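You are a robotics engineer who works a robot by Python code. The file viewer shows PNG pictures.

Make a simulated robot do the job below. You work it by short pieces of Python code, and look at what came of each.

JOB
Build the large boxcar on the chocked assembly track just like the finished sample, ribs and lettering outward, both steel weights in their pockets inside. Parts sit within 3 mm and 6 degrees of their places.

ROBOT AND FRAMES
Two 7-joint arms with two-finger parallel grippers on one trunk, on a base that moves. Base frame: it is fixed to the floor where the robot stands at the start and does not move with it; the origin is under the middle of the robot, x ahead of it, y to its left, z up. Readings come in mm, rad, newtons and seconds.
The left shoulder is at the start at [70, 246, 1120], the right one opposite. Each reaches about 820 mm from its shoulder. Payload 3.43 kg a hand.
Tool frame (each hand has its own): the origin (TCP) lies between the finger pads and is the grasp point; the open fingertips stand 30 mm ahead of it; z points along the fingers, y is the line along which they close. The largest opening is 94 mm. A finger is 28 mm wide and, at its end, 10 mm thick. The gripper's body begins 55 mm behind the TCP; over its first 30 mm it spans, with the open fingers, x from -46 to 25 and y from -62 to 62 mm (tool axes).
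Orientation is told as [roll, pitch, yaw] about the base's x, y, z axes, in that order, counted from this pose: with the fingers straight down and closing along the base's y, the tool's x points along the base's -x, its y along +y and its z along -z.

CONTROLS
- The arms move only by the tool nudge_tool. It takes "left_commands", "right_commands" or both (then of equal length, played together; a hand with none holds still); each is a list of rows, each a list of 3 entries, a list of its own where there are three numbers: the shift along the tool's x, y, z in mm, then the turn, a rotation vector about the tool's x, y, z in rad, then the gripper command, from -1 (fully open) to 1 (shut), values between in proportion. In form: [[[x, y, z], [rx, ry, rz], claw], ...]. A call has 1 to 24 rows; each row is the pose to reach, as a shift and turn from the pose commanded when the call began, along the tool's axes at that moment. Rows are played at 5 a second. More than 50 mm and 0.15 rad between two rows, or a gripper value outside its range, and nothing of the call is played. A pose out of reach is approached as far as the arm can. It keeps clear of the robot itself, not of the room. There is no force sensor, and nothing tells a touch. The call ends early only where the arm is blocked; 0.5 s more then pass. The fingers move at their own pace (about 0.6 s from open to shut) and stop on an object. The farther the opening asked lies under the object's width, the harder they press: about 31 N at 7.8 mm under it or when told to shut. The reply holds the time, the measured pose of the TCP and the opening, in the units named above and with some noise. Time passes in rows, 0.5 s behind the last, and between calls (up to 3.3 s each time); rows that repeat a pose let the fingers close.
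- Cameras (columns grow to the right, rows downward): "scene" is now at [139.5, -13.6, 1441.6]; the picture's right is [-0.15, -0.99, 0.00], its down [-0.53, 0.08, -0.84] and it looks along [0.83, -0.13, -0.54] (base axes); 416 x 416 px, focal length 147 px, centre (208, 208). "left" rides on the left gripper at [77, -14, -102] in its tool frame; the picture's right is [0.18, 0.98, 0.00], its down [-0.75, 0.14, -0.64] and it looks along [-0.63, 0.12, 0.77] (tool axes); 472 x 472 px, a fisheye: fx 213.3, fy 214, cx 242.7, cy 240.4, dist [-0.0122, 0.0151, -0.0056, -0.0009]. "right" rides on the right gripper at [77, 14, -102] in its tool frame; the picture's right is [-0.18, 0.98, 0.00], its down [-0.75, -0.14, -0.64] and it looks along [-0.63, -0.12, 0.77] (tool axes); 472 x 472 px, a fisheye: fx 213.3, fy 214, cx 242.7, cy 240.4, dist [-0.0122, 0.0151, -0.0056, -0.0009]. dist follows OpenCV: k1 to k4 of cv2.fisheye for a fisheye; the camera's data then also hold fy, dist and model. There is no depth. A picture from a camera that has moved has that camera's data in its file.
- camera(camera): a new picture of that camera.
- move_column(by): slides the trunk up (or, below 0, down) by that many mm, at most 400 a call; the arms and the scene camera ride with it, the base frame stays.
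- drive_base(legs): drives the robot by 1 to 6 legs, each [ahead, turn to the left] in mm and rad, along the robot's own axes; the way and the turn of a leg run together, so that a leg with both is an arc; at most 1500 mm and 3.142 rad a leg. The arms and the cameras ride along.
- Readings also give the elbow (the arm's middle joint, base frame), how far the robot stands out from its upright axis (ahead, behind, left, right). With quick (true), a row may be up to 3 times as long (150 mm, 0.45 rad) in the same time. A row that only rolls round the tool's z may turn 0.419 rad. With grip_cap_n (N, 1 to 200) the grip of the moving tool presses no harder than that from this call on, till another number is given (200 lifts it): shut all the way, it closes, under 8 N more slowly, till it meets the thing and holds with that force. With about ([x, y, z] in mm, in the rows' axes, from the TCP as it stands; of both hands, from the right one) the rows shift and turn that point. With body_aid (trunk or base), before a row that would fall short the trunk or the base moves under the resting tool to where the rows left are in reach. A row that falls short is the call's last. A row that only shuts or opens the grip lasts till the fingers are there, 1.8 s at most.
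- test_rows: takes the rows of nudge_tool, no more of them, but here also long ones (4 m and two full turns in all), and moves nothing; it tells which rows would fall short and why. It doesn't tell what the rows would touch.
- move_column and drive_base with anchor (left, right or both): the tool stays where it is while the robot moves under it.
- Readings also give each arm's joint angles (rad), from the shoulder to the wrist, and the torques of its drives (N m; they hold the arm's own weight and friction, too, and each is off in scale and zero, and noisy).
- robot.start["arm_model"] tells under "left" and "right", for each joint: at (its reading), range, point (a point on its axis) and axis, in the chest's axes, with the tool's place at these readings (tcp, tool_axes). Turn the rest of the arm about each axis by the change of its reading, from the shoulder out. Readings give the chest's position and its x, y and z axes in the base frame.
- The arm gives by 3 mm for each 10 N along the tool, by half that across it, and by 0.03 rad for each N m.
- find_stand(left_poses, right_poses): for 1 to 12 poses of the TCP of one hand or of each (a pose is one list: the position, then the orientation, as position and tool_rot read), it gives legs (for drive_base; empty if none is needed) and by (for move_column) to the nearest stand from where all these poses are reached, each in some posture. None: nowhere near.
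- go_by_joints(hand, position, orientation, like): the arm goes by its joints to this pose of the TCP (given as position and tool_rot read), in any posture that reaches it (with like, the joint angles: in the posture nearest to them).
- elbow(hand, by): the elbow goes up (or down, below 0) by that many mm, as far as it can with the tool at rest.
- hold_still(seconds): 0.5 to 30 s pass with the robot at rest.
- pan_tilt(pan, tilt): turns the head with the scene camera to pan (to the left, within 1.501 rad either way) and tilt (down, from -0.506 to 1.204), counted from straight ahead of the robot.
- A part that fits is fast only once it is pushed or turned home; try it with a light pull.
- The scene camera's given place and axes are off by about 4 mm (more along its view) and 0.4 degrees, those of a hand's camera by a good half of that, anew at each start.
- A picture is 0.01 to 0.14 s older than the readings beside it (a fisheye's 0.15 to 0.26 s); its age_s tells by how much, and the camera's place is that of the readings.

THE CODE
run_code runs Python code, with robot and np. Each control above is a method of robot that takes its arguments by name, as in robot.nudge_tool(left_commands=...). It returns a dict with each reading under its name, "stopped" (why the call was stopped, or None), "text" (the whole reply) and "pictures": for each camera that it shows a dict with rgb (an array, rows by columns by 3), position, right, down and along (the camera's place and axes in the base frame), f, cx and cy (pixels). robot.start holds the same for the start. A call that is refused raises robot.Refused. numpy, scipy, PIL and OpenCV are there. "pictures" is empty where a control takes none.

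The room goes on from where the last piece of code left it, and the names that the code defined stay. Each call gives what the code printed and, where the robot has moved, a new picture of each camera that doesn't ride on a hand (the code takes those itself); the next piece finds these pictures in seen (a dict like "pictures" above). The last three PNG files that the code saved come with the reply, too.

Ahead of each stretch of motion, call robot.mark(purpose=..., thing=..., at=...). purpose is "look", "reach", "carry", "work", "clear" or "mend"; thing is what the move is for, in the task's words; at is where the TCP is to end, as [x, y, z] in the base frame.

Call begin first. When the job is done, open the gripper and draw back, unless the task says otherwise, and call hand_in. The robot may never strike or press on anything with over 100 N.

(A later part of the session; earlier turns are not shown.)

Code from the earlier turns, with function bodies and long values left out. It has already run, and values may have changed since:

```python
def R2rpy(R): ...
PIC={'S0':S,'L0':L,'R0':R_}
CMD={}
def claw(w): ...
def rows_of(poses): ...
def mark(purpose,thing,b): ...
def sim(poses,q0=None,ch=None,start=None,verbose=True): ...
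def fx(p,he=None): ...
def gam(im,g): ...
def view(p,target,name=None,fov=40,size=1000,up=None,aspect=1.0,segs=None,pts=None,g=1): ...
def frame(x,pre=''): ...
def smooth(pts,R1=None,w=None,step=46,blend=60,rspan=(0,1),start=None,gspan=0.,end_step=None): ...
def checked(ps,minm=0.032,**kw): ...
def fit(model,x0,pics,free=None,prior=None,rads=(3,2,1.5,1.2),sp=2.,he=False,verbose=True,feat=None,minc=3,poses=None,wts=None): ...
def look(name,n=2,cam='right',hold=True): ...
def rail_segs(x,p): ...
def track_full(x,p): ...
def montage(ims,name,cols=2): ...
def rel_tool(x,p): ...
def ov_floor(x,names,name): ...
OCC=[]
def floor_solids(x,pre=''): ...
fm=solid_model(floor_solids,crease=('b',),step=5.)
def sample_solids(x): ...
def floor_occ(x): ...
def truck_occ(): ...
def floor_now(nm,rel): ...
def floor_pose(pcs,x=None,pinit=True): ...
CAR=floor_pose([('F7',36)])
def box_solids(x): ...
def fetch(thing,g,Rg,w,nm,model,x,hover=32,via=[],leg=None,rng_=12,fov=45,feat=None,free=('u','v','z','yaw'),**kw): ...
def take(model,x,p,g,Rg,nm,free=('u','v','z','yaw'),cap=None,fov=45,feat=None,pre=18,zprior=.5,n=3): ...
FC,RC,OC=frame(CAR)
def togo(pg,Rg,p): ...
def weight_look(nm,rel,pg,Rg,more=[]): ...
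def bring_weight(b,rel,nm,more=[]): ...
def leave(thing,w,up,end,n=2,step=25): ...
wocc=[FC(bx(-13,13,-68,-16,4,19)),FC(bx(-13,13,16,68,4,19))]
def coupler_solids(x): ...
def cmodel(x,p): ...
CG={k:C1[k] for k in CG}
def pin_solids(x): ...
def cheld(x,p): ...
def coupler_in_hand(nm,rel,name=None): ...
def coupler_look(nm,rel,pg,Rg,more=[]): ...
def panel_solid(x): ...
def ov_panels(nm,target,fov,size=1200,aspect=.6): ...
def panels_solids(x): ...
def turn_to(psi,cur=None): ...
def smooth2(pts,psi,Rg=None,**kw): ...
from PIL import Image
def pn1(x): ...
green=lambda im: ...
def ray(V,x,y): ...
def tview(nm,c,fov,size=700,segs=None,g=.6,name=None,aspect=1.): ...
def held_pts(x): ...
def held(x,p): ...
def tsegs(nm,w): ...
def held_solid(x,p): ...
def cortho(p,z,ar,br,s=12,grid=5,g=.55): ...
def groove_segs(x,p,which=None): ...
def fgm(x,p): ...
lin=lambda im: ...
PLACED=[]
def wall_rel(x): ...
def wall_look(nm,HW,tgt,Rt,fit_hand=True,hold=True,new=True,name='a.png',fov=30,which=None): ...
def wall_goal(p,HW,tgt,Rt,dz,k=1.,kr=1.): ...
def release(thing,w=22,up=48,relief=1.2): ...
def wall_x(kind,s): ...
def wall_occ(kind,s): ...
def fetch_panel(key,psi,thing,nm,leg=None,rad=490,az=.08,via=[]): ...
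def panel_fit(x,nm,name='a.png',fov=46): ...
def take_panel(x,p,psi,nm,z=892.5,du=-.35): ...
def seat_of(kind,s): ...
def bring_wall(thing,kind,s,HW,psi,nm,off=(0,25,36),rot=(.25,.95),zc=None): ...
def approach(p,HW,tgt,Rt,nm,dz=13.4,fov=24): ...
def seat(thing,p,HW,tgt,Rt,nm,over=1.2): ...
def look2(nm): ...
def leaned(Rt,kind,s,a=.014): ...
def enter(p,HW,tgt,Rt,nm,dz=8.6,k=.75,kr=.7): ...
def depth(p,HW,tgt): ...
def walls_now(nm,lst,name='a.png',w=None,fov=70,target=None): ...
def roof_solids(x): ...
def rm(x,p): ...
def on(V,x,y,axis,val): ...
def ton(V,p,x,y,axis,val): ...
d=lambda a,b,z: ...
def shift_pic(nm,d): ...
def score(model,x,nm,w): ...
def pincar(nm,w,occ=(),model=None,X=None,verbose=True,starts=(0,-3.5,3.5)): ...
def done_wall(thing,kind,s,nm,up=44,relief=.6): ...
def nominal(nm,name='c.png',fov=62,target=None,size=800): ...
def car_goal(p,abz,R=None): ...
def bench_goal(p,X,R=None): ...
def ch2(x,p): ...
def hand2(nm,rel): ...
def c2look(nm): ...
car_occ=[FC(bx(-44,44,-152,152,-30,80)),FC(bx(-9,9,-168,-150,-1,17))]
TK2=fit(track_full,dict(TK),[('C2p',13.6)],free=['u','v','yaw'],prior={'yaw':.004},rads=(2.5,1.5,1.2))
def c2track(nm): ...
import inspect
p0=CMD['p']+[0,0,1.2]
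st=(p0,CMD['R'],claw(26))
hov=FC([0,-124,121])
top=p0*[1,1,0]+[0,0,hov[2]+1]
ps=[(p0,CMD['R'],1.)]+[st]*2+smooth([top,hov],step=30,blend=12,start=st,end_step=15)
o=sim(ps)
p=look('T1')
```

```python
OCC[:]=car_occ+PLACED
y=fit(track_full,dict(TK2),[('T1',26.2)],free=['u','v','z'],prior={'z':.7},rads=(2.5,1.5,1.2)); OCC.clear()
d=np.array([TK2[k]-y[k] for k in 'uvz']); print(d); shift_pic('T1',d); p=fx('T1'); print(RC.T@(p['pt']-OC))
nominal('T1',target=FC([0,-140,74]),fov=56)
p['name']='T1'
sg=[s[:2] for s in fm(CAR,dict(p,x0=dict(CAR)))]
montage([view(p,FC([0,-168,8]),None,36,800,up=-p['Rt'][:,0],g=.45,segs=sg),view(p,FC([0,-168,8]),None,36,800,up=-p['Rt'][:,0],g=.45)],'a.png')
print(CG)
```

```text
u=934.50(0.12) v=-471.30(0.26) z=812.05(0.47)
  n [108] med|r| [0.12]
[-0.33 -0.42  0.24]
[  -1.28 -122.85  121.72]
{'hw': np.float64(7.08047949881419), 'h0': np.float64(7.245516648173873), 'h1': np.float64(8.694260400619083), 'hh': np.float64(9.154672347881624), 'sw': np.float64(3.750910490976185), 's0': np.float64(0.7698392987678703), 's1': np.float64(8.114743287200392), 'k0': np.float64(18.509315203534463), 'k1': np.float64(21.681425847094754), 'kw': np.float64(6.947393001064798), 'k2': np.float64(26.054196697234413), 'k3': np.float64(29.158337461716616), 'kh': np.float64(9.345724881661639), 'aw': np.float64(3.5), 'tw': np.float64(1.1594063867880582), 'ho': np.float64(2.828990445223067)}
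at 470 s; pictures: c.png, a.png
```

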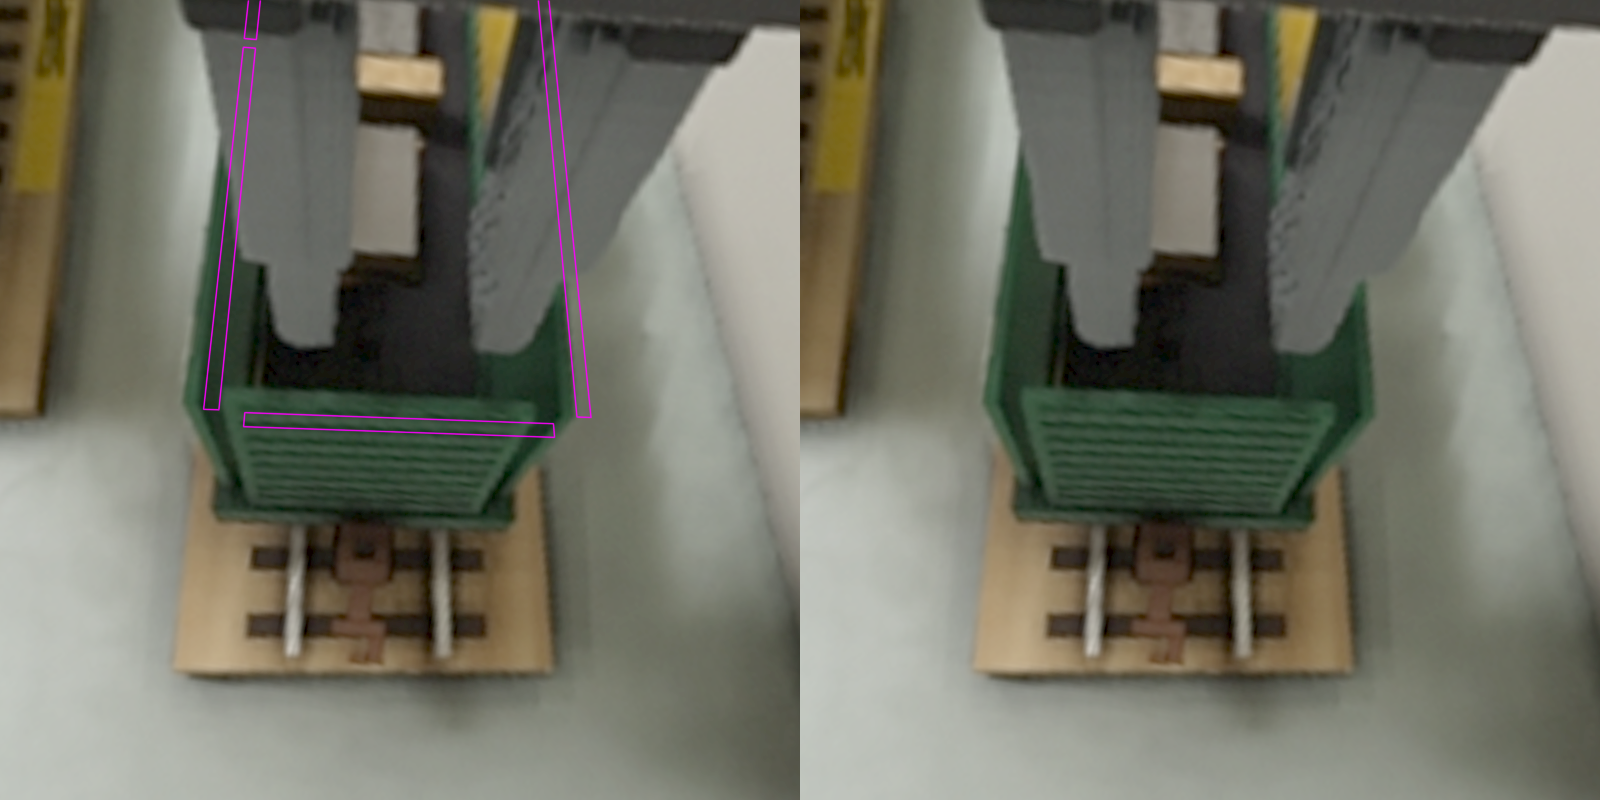

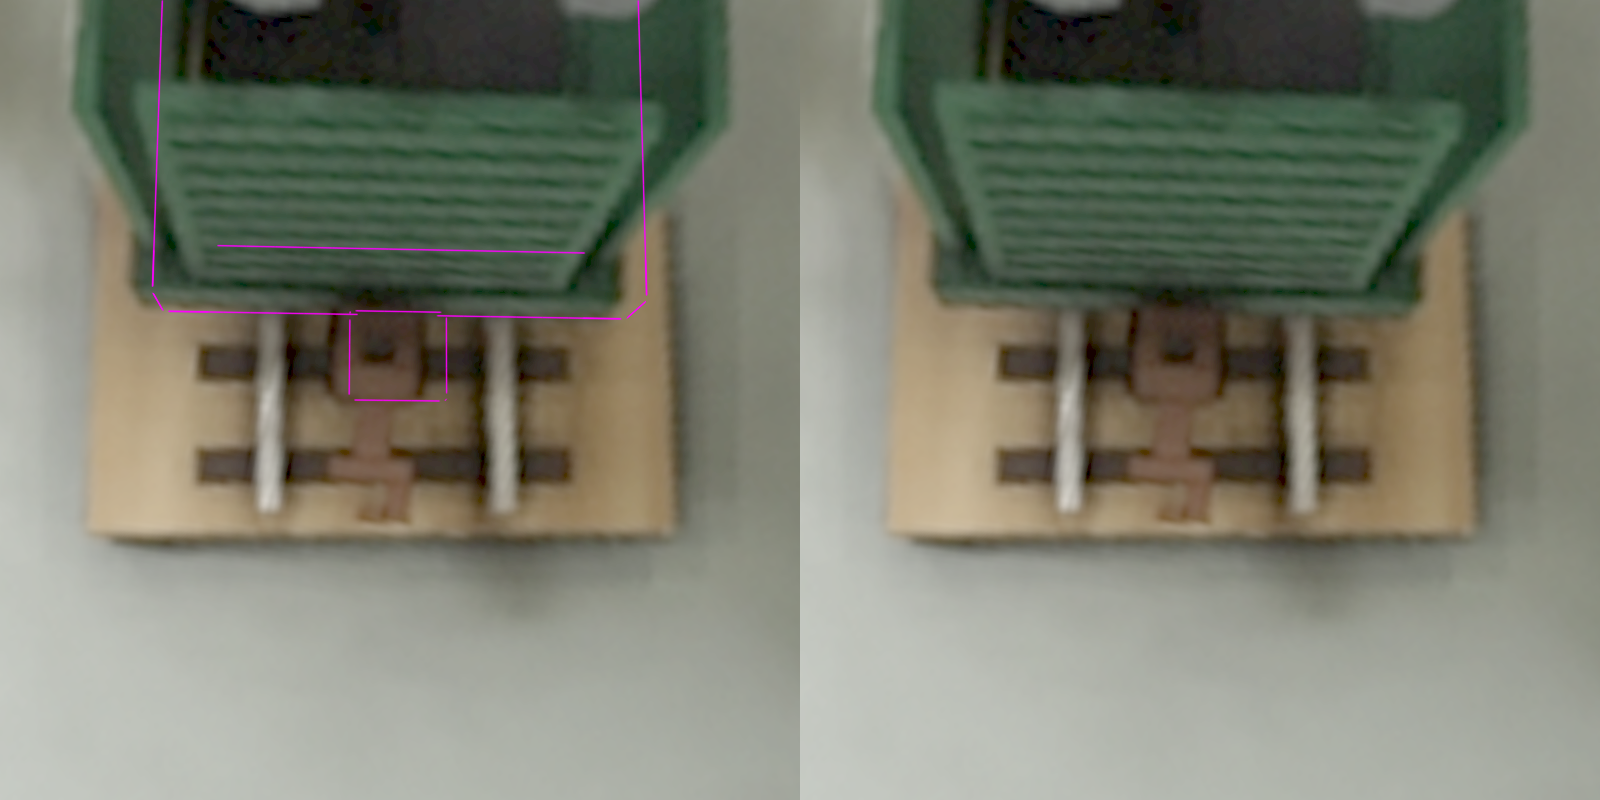

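```python
ims=[]
for nm in ['C2p','C2q','C2r','T1']:
    p=fx(nm); p['name']=nm; OCC[:]=car_occ
    sg=[s[:2] for s in fm(CAR,dict(p,x0=dict(CAR)))]+[s[:2]+((0,255,255),) for s in track_full(TK2,dict(p,x0=dict(TK2)))]
    OCC.clear()
    print(nm,RC.T@(p['pt']-OC),R2rpy(p['Rt']))
    ims.append(view(p,FC([0,-175,0]),None,44,800,up=-p['Rt'][:,0],g=.45,segs=sg))
montage(ims,'a.png'); print(TK2,CAR)
```

```text
C2p [  -2.71 -145.45  124.69] [ 0.01 -0.01  1.49]
C2q [   0.09 -172.53   52.27] [-0.    0.    1.48]
C2r [  -0.11 -172.17   44.27] [-0.    0.    1.48]
T1 [  -1.28 -122.85  121.72] [-0.    0.    1.48]
{'u': np.float64(934.1737325214029), 'v': np.float64(-471.71819201991116), 'z': np.float64(812.2816586890833), 'yaw': np.float64(-0.08440798218863363), 'pitch': 22.0, 'tw': np.float64(7.996237543230598), 'tl': np.float64(79.71805338047675), 'th': np.float64(1.702330649915951), 'la0': -58.5, 'la1': np.float64(-43.83195161920018), 'lb0': np.float64(-94.99548019036438), 'lb1': np.float64(95.12146402800563), 'bw': np.float64(123.9749794346531), 'bl': np.float64(379.4011671897509), 'g': np.float64(48.42809677954943), 'rw': np.float64(3.681104845244016), 'rh': np.float64(7.672820983991998)} {'Lh': np.float64(150.99659446762558), 'Wh': np.float64(42.600769101336226), 'rh': np.float64(14.775416856683297), 'rw': np.float64(9.067809012729176), 're': np.float64(8.325753010863208), 'dt': 4.5, 'p0': np.float64(12.719912663696977), 'p1': np.float64(70.91636024688218), 'pw': np.float64(16.117903502216386), 'pt': np.float64(3.7610674852135957), 'ph': np.float64(9.246698732215888), 'ba': np.float64(19.793646111191947), 'bb': np.float64(7.867273691208328), 'bh': np.float64(25.925983773056704), 'cw': np.float64(8.730325019346337), 'cl': np.float64(166.8746222952009), 'cz': np.float64(2.981709891449362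), 'u': np.float64(935.3637383803587), 'v': np.float64(-472.6876331776047), 'z': np.float64(851.6642621072829), 'yaw': np.float64(-0.09126316211232122), 'rx': 0.0, 'ry': 0.0, 'ga': 38.25, 'gw': 1.8103969253129035, 'gb': 147.3, 'ge': 32.1862443054871, 'l0': 20.84622053013985, 'l1': 144.6070785583645, 'd0': -46.09872133619583, 'd1': 19.110319642294005, 'r0': -145.9458965028459, 'r1': -47.826519896725294}
at 470 s; pictures: a.png
```

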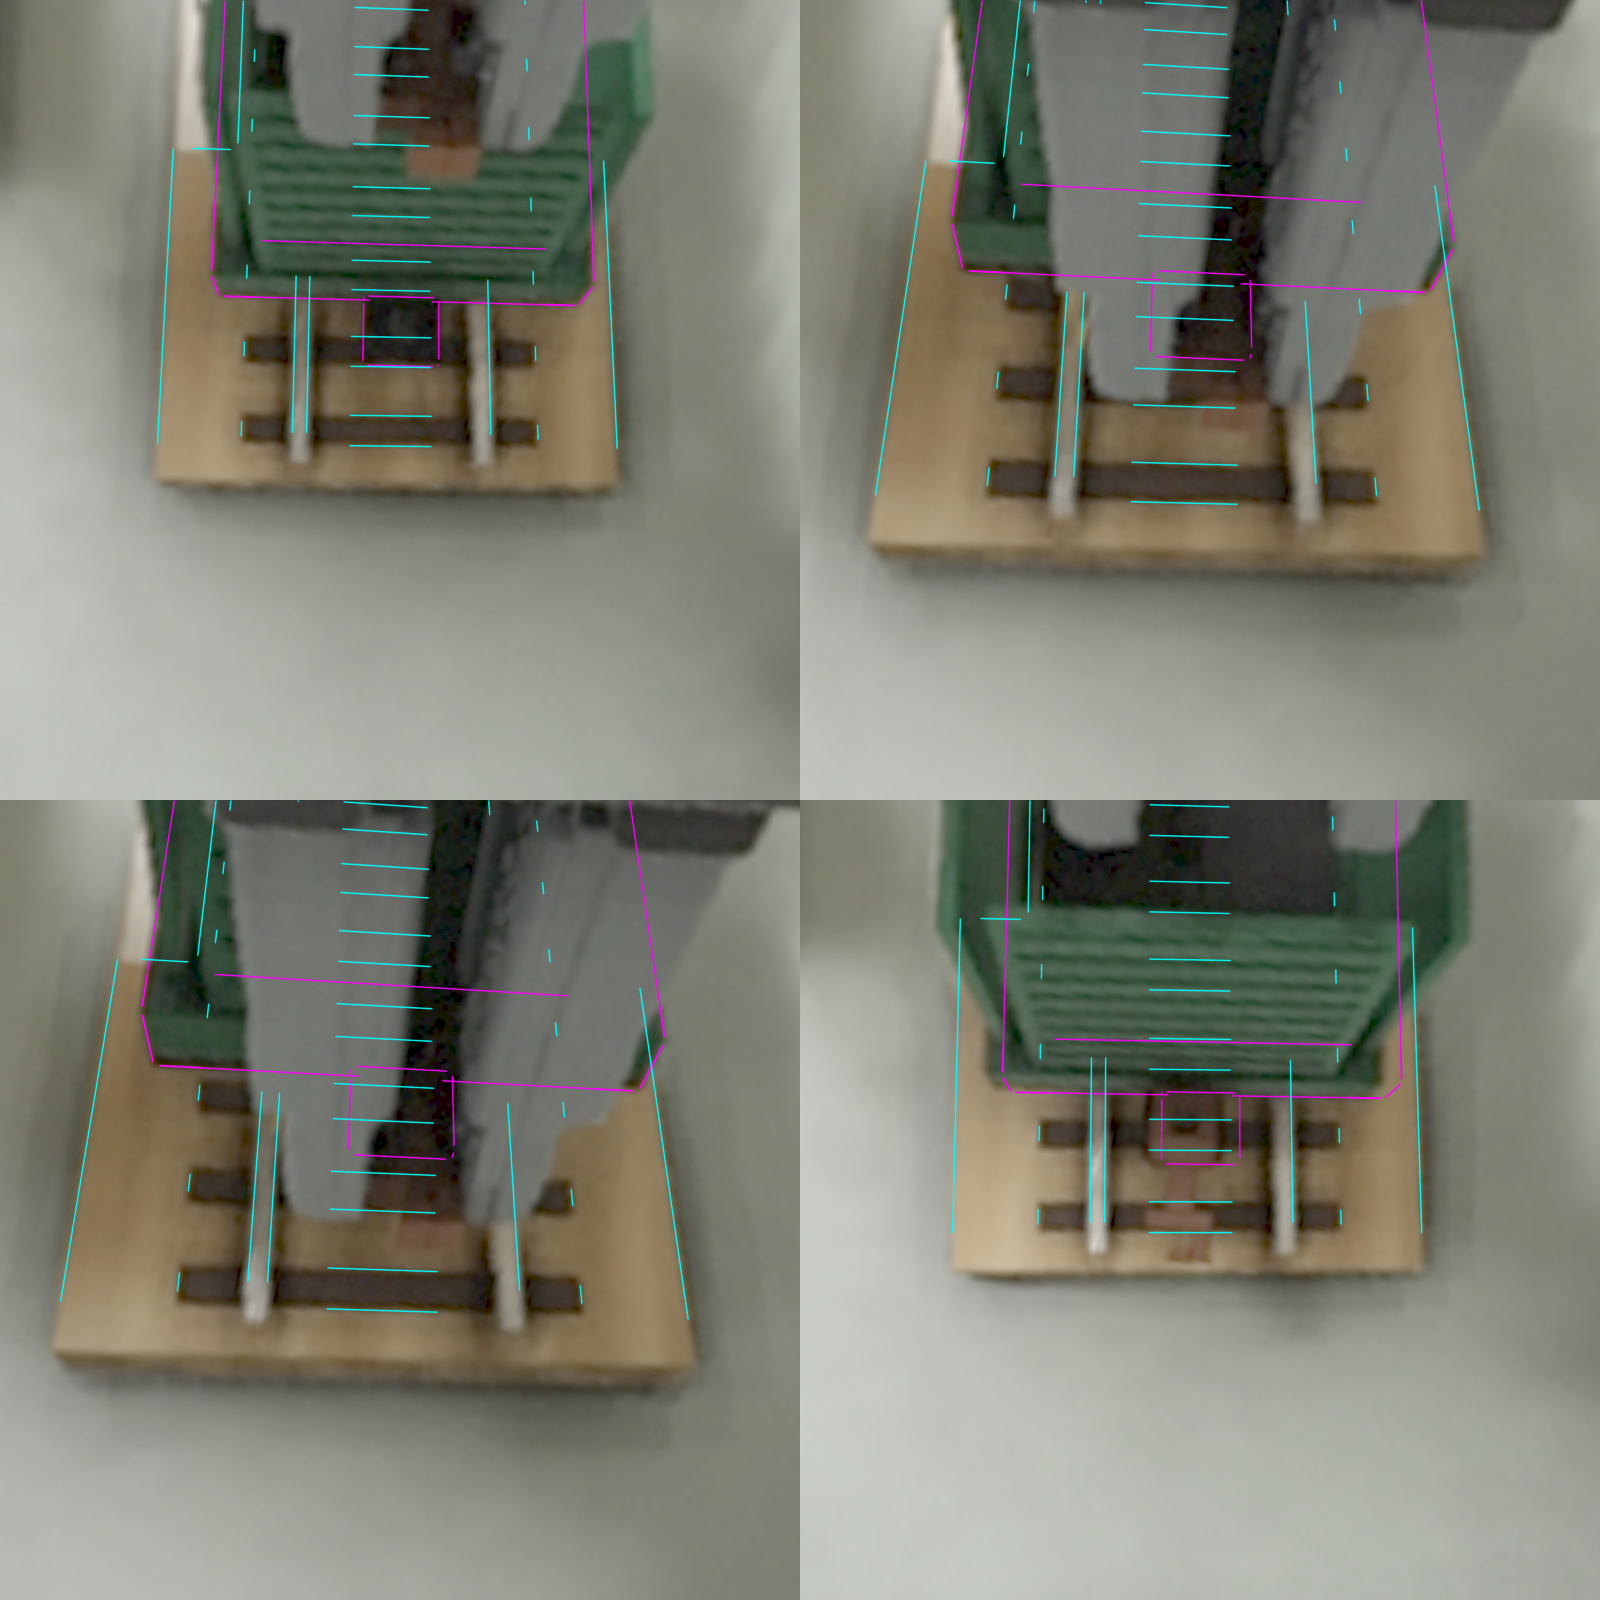

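```python
ims=[]
for nm in ['C2r','C2s','C2t','T1']:
    p=fx(nm); p['name']=nm; OCC[:]=car_occ
    sg=[s[:2] for s in fm(CAR,dict(p,x0=dict(CAR)))]+[s[:2]+((0,255,255),) for s in rail_segs(TK2,dict(p,x0=dict(TK2)))]
    OCC.clear()
    print(nm,RC.T@(p['pt']-OC),R2rpy(p['Rt']))
    ims.append(view(p,FC([0,-160,8]),None,44,800,up=-p['Rt'][:,0],g=.45,segs=sg))
montage(ims,'a.png')
```

```text
C2r [  -0.11 -172.17   44.27] [-0.    0.    1.48]
C2s [   0.19 -172.09   39.95] [-0.    0.    1.48]
C2t [  -0.   -172.44   35.  ] [-0.01  0.    1.48]
T1 [  -1.28 -122.85  121.72] [-0.    0.    1.48]
at 470 s; pictures: a.png
```

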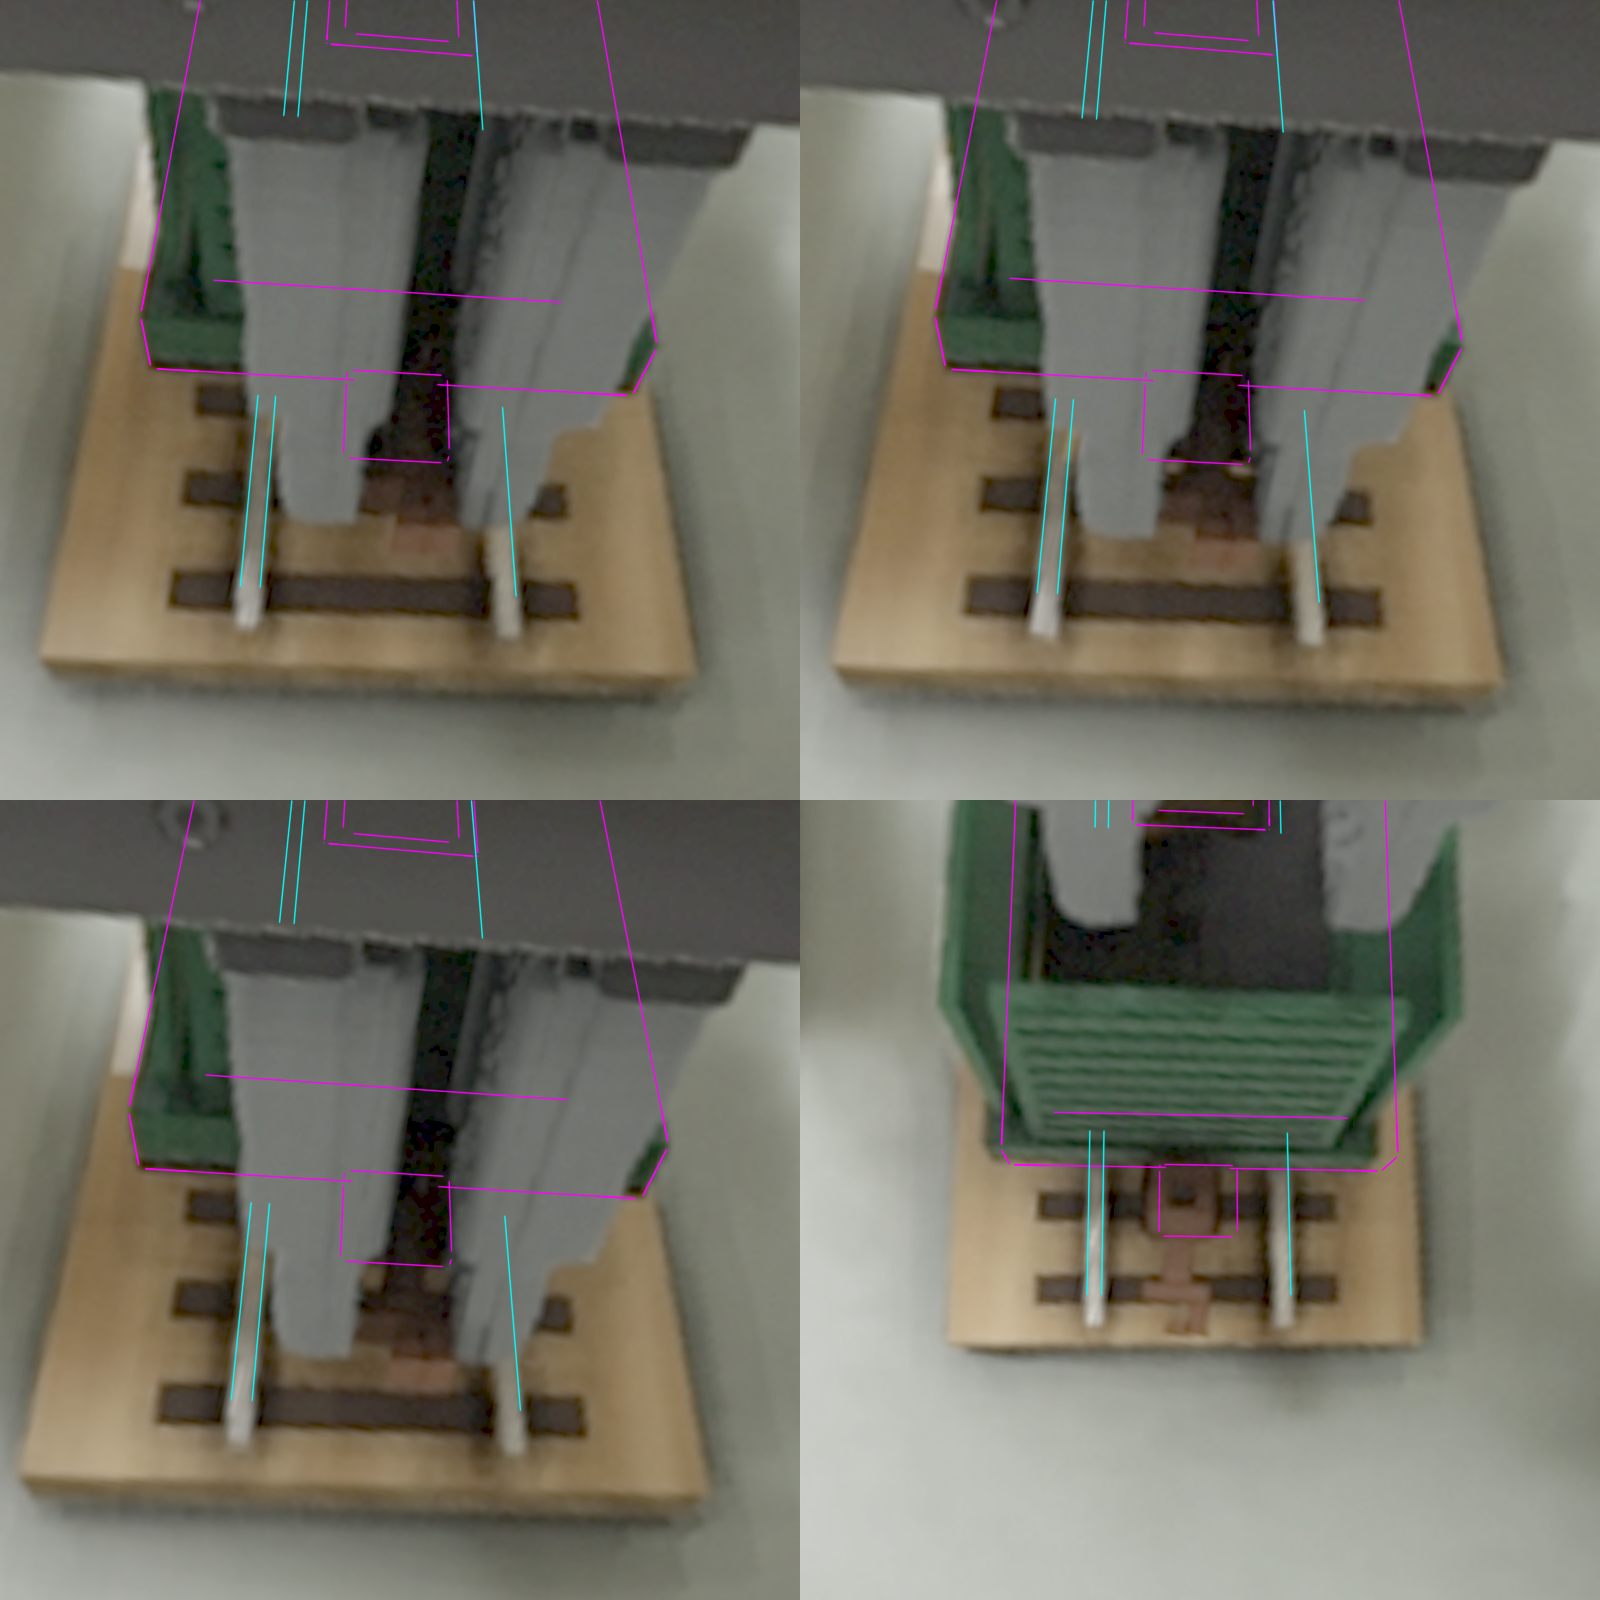

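```python
OCC[:]=wocc+PLACED
X0=dict(CAR,u=CAR['u']-1.5,yaw=CAR['yaw']-.012,v=CAR['v']+.8)
for free in (['u','v','yaw'],['u','v','z','yaw'],['u','v','z','yaw','rx','ry']):
    y=fit(fm,dict(X0),[('T1',26.2)],free=free,prior={'z':3.,'rx':.03,'ry':.03},rads=(2.5,1.5,1.2),sp=2.)
    Fy=frame(y)[0]
    print('   ends',RC.T@(Fy([0,-150,0])-OC),RC.T@(Fy([0,-95,0])-OC),RC.T@(Fy([0,0,0])-OC),RC.T@(Fy([0,95,0])-OC))
OCC.clear()
p=fx('T1'); p['name']='T1'
sg=[s[:2] for s in fm(y,dict(p,x0=dict(y)))]
montage([view(p,FC([0,-100,8]),None,56,900,up=-p['Rt'][:,0],g=.45,segs=sg),view(p,FC([0,-100,8]),None,56,900,up=-p['Rt'][:,0],g=.45)],'a.png')
```

```text
u=933.54(0.38) v=-472.38(0.16) yaw=-0.1053(0.0029)
  n [101] med|r| [0.21]
   ends [  -3.96 -149.84    0.  ] [ -3.19 -94.85   0.  ] [-1.85  0.14  0.  ] [-0.51 95.13  0.  ]
u=933.51(0.38) v=-472.49(0.20) z=852.30(0.57) yaw=-0.1051(0.0029)
  n [102] med|r| [0.21]
   ends [  -3.94 -149.96    0.63] [ -3.17 -94.96   0.63] [-1.86  0.03  0.63] [-0.54 95.02  0.63]
u=933.72(0.72) v=-472.46(0.24) z=852.40(0.73) yaw=-0.1064(0.0046) rx=0.0028(0.0087) ry=-0.0086(0.0240)
  n [103] med|r| [0.22]
   ends [  -3.93 -149.91    0.31] [ -3.1  -94.91   0.46] [-1.66  0.08  0.73] [-0.22 95.06  1.  ]
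at 470 s; pictures: a.png
```

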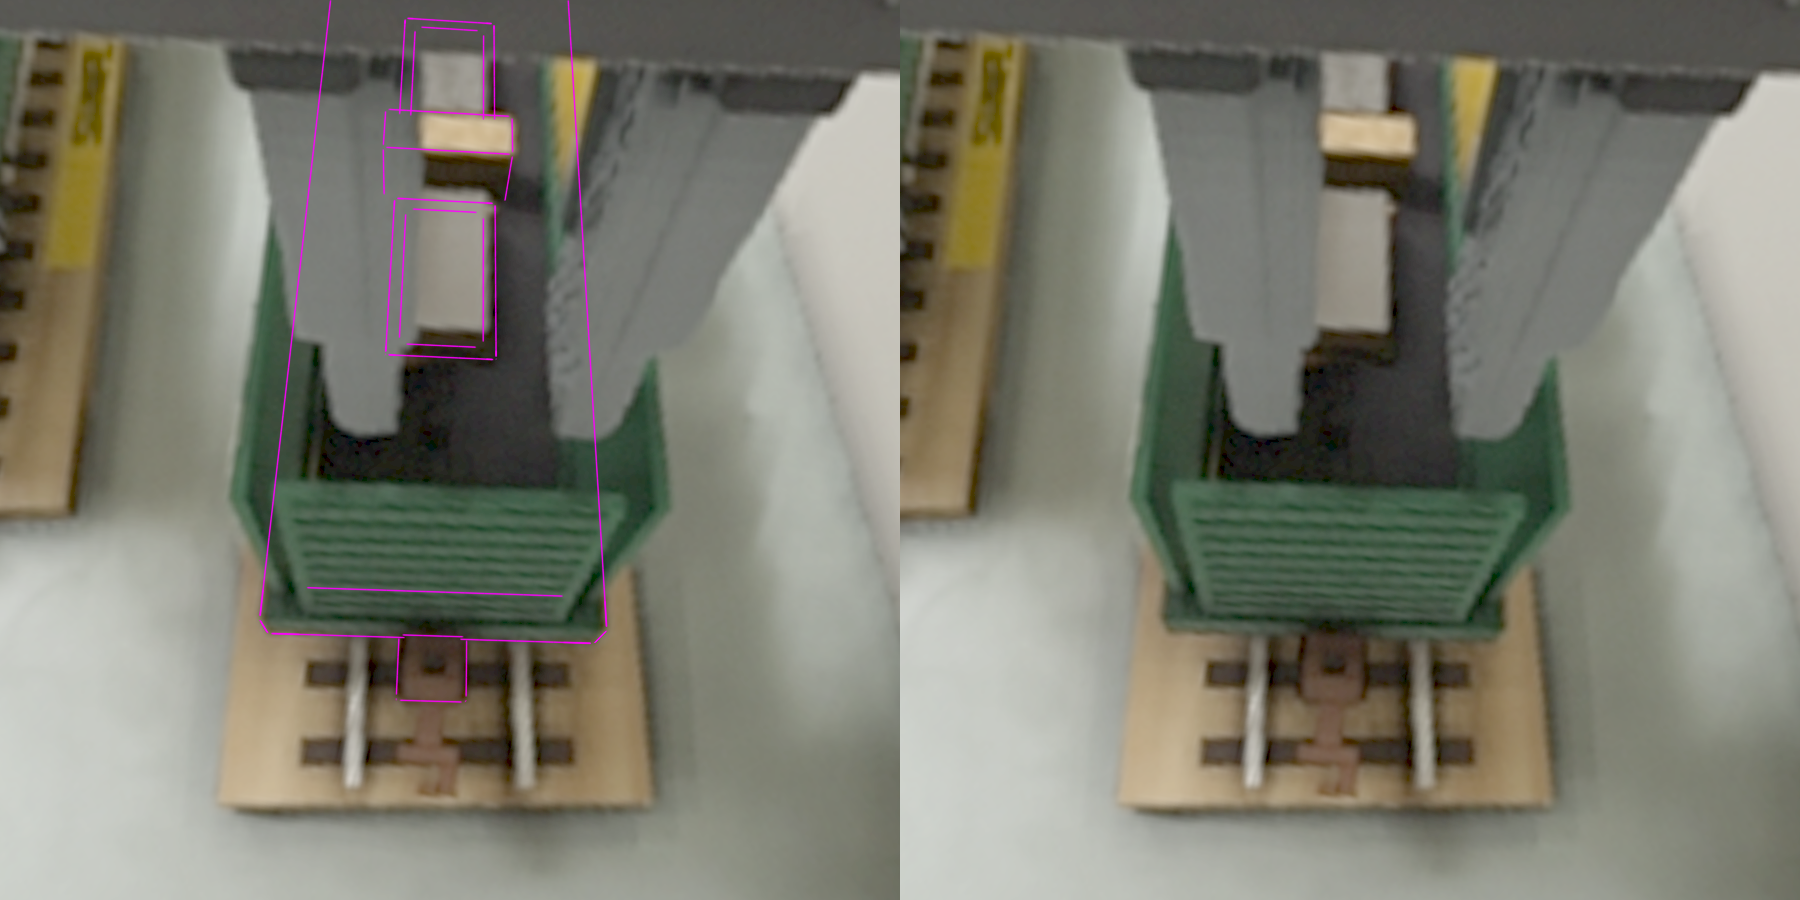

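```python
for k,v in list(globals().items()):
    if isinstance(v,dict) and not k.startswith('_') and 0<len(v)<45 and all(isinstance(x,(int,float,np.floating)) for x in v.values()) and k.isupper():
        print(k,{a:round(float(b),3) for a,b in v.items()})
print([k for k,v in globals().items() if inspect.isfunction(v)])
print(list(PIC.keys()))
```

```text
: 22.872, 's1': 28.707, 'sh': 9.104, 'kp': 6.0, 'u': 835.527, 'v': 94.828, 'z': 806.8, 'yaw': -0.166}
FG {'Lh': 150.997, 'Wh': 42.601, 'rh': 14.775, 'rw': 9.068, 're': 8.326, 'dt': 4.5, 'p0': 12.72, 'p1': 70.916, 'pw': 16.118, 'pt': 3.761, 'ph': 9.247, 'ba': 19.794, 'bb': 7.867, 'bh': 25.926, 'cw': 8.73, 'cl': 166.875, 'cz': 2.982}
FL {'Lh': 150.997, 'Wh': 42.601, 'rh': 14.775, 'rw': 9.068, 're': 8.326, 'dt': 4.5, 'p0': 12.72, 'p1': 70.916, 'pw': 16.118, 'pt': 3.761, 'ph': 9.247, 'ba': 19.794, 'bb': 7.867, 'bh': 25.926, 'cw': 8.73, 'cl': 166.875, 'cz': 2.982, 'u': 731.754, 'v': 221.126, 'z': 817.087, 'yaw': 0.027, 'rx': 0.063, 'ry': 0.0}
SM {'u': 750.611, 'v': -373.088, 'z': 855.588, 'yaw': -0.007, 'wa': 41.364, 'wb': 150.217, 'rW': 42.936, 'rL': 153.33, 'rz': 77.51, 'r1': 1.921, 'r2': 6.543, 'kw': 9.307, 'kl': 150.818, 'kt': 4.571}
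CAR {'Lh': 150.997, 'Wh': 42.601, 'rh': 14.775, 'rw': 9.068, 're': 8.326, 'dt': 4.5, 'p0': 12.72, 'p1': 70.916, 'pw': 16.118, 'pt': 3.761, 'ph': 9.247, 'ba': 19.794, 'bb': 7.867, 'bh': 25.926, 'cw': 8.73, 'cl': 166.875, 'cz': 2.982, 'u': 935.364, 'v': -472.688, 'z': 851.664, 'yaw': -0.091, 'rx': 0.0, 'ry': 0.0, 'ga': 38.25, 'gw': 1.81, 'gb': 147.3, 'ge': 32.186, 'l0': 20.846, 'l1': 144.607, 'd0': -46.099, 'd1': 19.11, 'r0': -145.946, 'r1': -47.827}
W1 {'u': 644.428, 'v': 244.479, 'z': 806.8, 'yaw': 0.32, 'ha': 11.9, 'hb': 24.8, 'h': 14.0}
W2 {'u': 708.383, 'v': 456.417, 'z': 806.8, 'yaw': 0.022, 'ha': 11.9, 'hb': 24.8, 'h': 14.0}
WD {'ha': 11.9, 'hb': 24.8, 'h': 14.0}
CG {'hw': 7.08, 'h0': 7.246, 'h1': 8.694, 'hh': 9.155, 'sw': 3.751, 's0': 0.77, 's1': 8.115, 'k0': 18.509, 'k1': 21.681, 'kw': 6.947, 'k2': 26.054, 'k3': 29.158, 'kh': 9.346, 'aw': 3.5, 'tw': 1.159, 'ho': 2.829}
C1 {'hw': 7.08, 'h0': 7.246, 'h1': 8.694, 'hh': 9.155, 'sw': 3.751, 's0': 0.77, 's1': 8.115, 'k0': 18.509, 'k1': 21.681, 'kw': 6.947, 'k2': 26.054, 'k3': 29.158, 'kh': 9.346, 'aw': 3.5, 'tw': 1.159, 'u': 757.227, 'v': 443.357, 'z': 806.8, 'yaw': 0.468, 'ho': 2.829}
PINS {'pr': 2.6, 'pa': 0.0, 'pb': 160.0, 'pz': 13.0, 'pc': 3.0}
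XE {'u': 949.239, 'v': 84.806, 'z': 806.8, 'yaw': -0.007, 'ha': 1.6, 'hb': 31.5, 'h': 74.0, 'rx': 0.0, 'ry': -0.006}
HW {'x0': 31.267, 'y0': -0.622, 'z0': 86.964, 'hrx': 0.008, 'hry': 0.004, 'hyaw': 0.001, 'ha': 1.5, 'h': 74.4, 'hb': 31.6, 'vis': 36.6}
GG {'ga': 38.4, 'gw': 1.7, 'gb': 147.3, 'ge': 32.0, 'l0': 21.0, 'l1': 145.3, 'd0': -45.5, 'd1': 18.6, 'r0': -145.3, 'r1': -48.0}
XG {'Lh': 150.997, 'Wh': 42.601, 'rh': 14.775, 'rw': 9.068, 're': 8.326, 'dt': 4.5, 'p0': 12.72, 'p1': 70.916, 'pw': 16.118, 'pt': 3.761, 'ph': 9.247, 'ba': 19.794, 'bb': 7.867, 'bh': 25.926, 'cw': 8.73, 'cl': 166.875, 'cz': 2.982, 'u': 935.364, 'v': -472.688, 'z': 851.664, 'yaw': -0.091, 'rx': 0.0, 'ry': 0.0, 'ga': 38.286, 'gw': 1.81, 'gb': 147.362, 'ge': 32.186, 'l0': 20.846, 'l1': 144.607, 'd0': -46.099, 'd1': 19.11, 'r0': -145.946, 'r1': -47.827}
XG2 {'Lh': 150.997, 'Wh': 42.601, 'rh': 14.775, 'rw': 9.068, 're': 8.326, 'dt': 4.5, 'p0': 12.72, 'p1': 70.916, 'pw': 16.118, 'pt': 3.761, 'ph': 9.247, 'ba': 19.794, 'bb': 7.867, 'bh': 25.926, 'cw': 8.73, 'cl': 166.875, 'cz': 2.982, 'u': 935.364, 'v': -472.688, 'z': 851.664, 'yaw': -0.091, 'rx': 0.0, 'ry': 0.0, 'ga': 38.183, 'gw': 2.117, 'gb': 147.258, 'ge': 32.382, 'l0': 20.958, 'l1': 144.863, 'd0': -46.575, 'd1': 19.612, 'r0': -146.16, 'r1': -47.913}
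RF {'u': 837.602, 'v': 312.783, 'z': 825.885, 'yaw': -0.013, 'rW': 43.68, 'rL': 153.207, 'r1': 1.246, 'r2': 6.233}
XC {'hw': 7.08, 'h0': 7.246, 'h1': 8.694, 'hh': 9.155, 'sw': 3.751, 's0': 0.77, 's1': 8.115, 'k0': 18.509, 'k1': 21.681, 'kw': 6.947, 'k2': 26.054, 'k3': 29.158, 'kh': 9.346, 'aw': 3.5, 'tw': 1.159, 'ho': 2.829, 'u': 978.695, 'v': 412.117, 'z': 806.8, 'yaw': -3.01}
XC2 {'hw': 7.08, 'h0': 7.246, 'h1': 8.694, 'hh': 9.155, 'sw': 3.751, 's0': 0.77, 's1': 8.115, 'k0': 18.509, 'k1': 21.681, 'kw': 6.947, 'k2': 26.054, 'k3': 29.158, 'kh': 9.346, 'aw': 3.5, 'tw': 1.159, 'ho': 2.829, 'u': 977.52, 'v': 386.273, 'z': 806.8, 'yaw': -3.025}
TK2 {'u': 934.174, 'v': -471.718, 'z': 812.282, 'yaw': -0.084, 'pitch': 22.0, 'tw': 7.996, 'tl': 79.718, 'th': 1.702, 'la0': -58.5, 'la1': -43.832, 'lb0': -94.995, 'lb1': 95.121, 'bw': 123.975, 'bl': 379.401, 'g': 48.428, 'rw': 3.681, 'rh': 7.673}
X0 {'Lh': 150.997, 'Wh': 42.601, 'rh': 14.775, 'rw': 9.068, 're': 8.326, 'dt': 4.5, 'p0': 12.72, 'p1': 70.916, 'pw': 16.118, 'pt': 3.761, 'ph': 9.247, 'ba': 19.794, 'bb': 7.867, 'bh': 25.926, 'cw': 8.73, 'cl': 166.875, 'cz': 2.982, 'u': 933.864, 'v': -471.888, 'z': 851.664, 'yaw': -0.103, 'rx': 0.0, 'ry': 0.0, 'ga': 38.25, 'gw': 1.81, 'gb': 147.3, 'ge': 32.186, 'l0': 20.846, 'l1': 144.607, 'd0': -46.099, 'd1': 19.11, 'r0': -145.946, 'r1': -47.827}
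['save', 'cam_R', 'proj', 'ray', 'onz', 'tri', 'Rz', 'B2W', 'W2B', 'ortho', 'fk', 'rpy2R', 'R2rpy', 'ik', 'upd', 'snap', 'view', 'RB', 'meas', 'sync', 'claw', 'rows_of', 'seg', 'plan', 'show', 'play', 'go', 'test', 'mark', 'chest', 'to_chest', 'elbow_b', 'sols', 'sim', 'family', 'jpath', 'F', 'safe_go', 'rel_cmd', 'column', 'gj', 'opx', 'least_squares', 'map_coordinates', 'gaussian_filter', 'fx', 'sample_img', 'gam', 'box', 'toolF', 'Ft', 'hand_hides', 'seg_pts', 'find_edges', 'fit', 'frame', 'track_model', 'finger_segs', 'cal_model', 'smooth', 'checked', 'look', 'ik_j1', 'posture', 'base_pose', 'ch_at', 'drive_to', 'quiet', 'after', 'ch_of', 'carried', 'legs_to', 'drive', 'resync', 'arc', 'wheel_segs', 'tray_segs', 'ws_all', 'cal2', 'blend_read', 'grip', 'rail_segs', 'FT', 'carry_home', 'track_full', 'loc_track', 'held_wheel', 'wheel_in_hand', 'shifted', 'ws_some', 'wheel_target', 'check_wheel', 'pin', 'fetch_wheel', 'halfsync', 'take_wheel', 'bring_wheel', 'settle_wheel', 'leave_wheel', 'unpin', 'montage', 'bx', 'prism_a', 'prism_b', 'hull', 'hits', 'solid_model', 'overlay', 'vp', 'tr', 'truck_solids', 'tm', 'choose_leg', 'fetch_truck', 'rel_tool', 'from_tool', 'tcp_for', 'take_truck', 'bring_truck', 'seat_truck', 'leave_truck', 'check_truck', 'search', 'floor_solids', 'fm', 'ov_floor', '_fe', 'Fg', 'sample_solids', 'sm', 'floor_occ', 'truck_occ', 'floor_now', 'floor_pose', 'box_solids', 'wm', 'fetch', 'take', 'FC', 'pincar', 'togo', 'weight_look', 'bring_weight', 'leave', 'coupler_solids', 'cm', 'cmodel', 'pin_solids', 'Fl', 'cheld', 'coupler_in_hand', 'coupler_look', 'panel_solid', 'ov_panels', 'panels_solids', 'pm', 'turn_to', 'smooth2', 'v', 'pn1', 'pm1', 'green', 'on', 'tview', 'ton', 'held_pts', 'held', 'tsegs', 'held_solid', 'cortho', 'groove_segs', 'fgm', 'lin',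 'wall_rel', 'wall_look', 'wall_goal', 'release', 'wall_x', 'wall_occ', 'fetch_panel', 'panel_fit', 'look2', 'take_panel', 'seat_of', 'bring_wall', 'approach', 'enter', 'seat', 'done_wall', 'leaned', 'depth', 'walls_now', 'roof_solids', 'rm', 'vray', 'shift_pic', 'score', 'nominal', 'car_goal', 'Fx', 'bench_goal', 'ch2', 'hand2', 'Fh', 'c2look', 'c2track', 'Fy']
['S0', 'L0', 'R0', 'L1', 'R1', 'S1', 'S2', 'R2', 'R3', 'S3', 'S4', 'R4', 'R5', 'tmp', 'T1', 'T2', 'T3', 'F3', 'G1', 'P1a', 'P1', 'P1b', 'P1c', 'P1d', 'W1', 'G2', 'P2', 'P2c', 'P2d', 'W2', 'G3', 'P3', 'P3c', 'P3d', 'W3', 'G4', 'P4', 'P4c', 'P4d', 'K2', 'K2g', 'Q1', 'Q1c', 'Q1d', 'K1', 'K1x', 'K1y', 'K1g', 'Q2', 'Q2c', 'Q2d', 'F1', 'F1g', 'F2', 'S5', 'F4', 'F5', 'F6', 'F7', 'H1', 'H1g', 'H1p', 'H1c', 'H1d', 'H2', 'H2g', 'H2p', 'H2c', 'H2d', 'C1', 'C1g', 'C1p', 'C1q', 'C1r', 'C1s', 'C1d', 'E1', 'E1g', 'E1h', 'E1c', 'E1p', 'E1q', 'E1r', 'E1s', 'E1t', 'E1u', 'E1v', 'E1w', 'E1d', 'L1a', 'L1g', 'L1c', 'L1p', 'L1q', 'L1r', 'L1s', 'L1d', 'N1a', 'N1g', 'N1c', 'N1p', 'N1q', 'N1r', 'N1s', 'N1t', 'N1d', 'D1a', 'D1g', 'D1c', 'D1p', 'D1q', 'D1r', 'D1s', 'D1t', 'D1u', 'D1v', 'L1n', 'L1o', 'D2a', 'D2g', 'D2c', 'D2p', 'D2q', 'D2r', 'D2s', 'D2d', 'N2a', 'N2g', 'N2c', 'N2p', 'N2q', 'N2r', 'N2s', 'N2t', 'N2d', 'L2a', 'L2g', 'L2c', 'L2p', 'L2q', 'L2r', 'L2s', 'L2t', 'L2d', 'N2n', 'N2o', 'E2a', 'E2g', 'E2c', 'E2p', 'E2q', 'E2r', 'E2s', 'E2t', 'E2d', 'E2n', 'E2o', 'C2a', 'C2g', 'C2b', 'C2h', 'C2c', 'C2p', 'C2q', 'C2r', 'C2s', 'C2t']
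at 470 s; pictures: none, as the robot has not moved
```

```python
n=0
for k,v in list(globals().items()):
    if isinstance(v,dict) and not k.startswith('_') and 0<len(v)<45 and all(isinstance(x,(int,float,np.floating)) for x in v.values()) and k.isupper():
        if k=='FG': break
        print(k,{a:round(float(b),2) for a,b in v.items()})
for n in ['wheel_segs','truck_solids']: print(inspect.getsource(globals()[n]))
montage([np.array(Image.fromarray(gam(PIC[k]['rgb'],.6)).resize((944,944),Image.LANCZOS)) for k in ('Q2d','F7')],'a.png')
```

```text
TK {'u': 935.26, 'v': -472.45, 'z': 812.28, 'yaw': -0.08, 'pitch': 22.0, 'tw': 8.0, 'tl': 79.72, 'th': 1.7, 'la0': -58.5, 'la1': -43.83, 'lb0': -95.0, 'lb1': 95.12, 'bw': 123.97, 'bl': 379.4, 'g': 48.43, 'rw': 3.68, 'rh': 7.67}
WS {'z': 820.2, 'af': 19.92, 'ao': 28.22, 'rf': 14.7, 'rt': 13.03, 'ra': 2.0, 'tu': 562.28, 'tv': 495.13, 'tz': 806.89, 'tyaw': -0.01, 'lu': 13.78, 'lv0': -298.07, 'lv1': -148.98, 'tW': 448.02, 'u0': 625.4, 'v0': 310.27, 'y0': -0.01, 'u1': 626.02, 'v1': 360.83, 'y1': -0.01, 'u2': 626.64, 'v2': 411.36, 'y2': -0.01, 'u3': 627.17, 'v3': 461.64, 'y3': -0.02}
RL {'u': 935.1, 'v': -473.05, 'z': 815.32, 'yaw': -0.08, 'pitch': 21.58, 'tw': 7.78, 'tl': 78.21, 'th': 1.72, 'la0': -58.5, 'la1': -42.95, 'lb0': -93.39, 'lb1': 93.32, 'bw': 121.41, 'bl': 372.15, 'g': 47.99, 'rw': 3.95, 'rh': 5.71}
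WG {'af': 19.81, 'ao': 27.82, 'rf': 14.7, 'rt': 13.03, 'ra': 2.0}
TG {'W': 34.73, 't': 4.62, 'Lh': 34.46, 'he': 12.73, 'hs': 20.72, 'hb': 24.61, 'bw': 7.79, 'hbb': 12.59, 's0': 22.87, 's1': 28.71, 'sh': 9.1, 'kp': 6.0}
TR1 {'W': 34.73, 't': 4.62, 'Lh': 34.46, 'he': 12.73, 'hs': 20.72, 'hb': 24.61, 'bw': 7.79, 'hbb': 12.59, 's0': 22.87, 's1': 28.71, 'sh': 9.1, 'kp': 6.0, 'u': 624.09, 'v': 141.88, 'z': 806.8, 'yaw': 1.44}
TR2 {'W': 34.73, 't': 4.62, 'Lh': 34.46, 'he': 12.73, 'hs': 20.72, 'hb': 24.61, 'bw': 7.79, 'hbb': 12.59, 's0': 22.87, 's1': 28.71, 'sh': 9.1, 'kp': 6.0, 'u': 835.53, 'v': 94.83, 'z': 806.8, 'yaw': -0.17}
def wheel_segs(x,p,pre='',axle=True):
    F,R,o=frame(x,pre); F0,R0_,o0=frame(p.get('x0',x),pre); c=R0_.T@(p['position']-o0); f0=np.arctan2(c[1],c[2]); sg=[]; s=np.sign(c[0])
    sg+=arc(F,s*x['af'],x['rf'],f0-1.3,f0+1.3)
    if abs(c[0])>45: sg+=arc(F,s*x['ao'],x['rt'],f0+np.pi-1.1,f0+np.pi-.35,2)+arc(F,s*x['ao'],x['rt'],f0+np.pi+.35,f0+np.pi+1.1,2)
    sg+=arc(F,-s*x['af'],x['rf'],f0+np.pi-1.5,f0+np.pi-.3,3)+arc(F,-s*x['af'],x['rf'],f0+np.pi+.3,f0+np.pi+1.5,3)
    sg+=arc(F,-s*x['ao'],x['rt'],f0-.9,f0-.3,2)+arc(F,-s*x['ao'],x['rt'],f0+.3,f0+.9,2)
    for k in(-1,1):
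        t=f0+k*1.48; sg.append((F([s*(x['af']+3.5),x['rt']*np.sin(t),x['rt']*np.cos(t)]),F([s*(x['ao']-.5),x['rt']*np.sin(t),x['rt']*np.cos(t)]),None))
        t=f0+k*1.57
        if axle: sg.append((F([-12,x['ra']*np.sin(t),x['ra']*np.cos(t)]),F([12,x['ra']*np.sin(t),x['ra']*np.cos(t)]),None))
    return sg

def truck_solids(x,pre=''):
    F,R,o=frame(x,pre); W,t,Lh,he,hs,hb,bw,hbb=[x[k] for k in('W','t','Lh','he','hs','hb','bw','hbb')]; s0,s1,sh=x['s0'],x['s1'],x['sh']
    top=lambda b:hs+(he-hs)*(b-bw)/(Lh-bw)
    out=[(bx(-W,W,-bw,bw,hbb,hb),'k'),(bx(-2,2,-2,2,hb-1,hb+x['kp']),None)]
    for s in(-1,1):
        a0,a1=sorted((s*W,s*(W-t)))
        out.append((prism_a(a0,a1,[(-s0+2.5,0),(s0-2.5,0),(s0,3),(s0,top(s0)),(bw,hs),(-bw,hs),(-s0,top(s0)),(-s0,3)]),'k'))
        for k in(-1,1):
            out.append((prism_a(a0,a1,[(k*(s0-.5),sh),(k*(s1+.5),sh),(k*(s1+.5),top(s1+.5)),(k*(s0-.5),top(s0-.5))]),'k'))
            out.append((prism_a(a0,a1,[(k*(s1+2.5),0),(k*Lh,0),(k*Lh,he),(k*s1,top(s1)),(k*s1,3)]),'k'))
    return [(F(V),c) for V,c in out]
at 470 s; pictures: a.png
```

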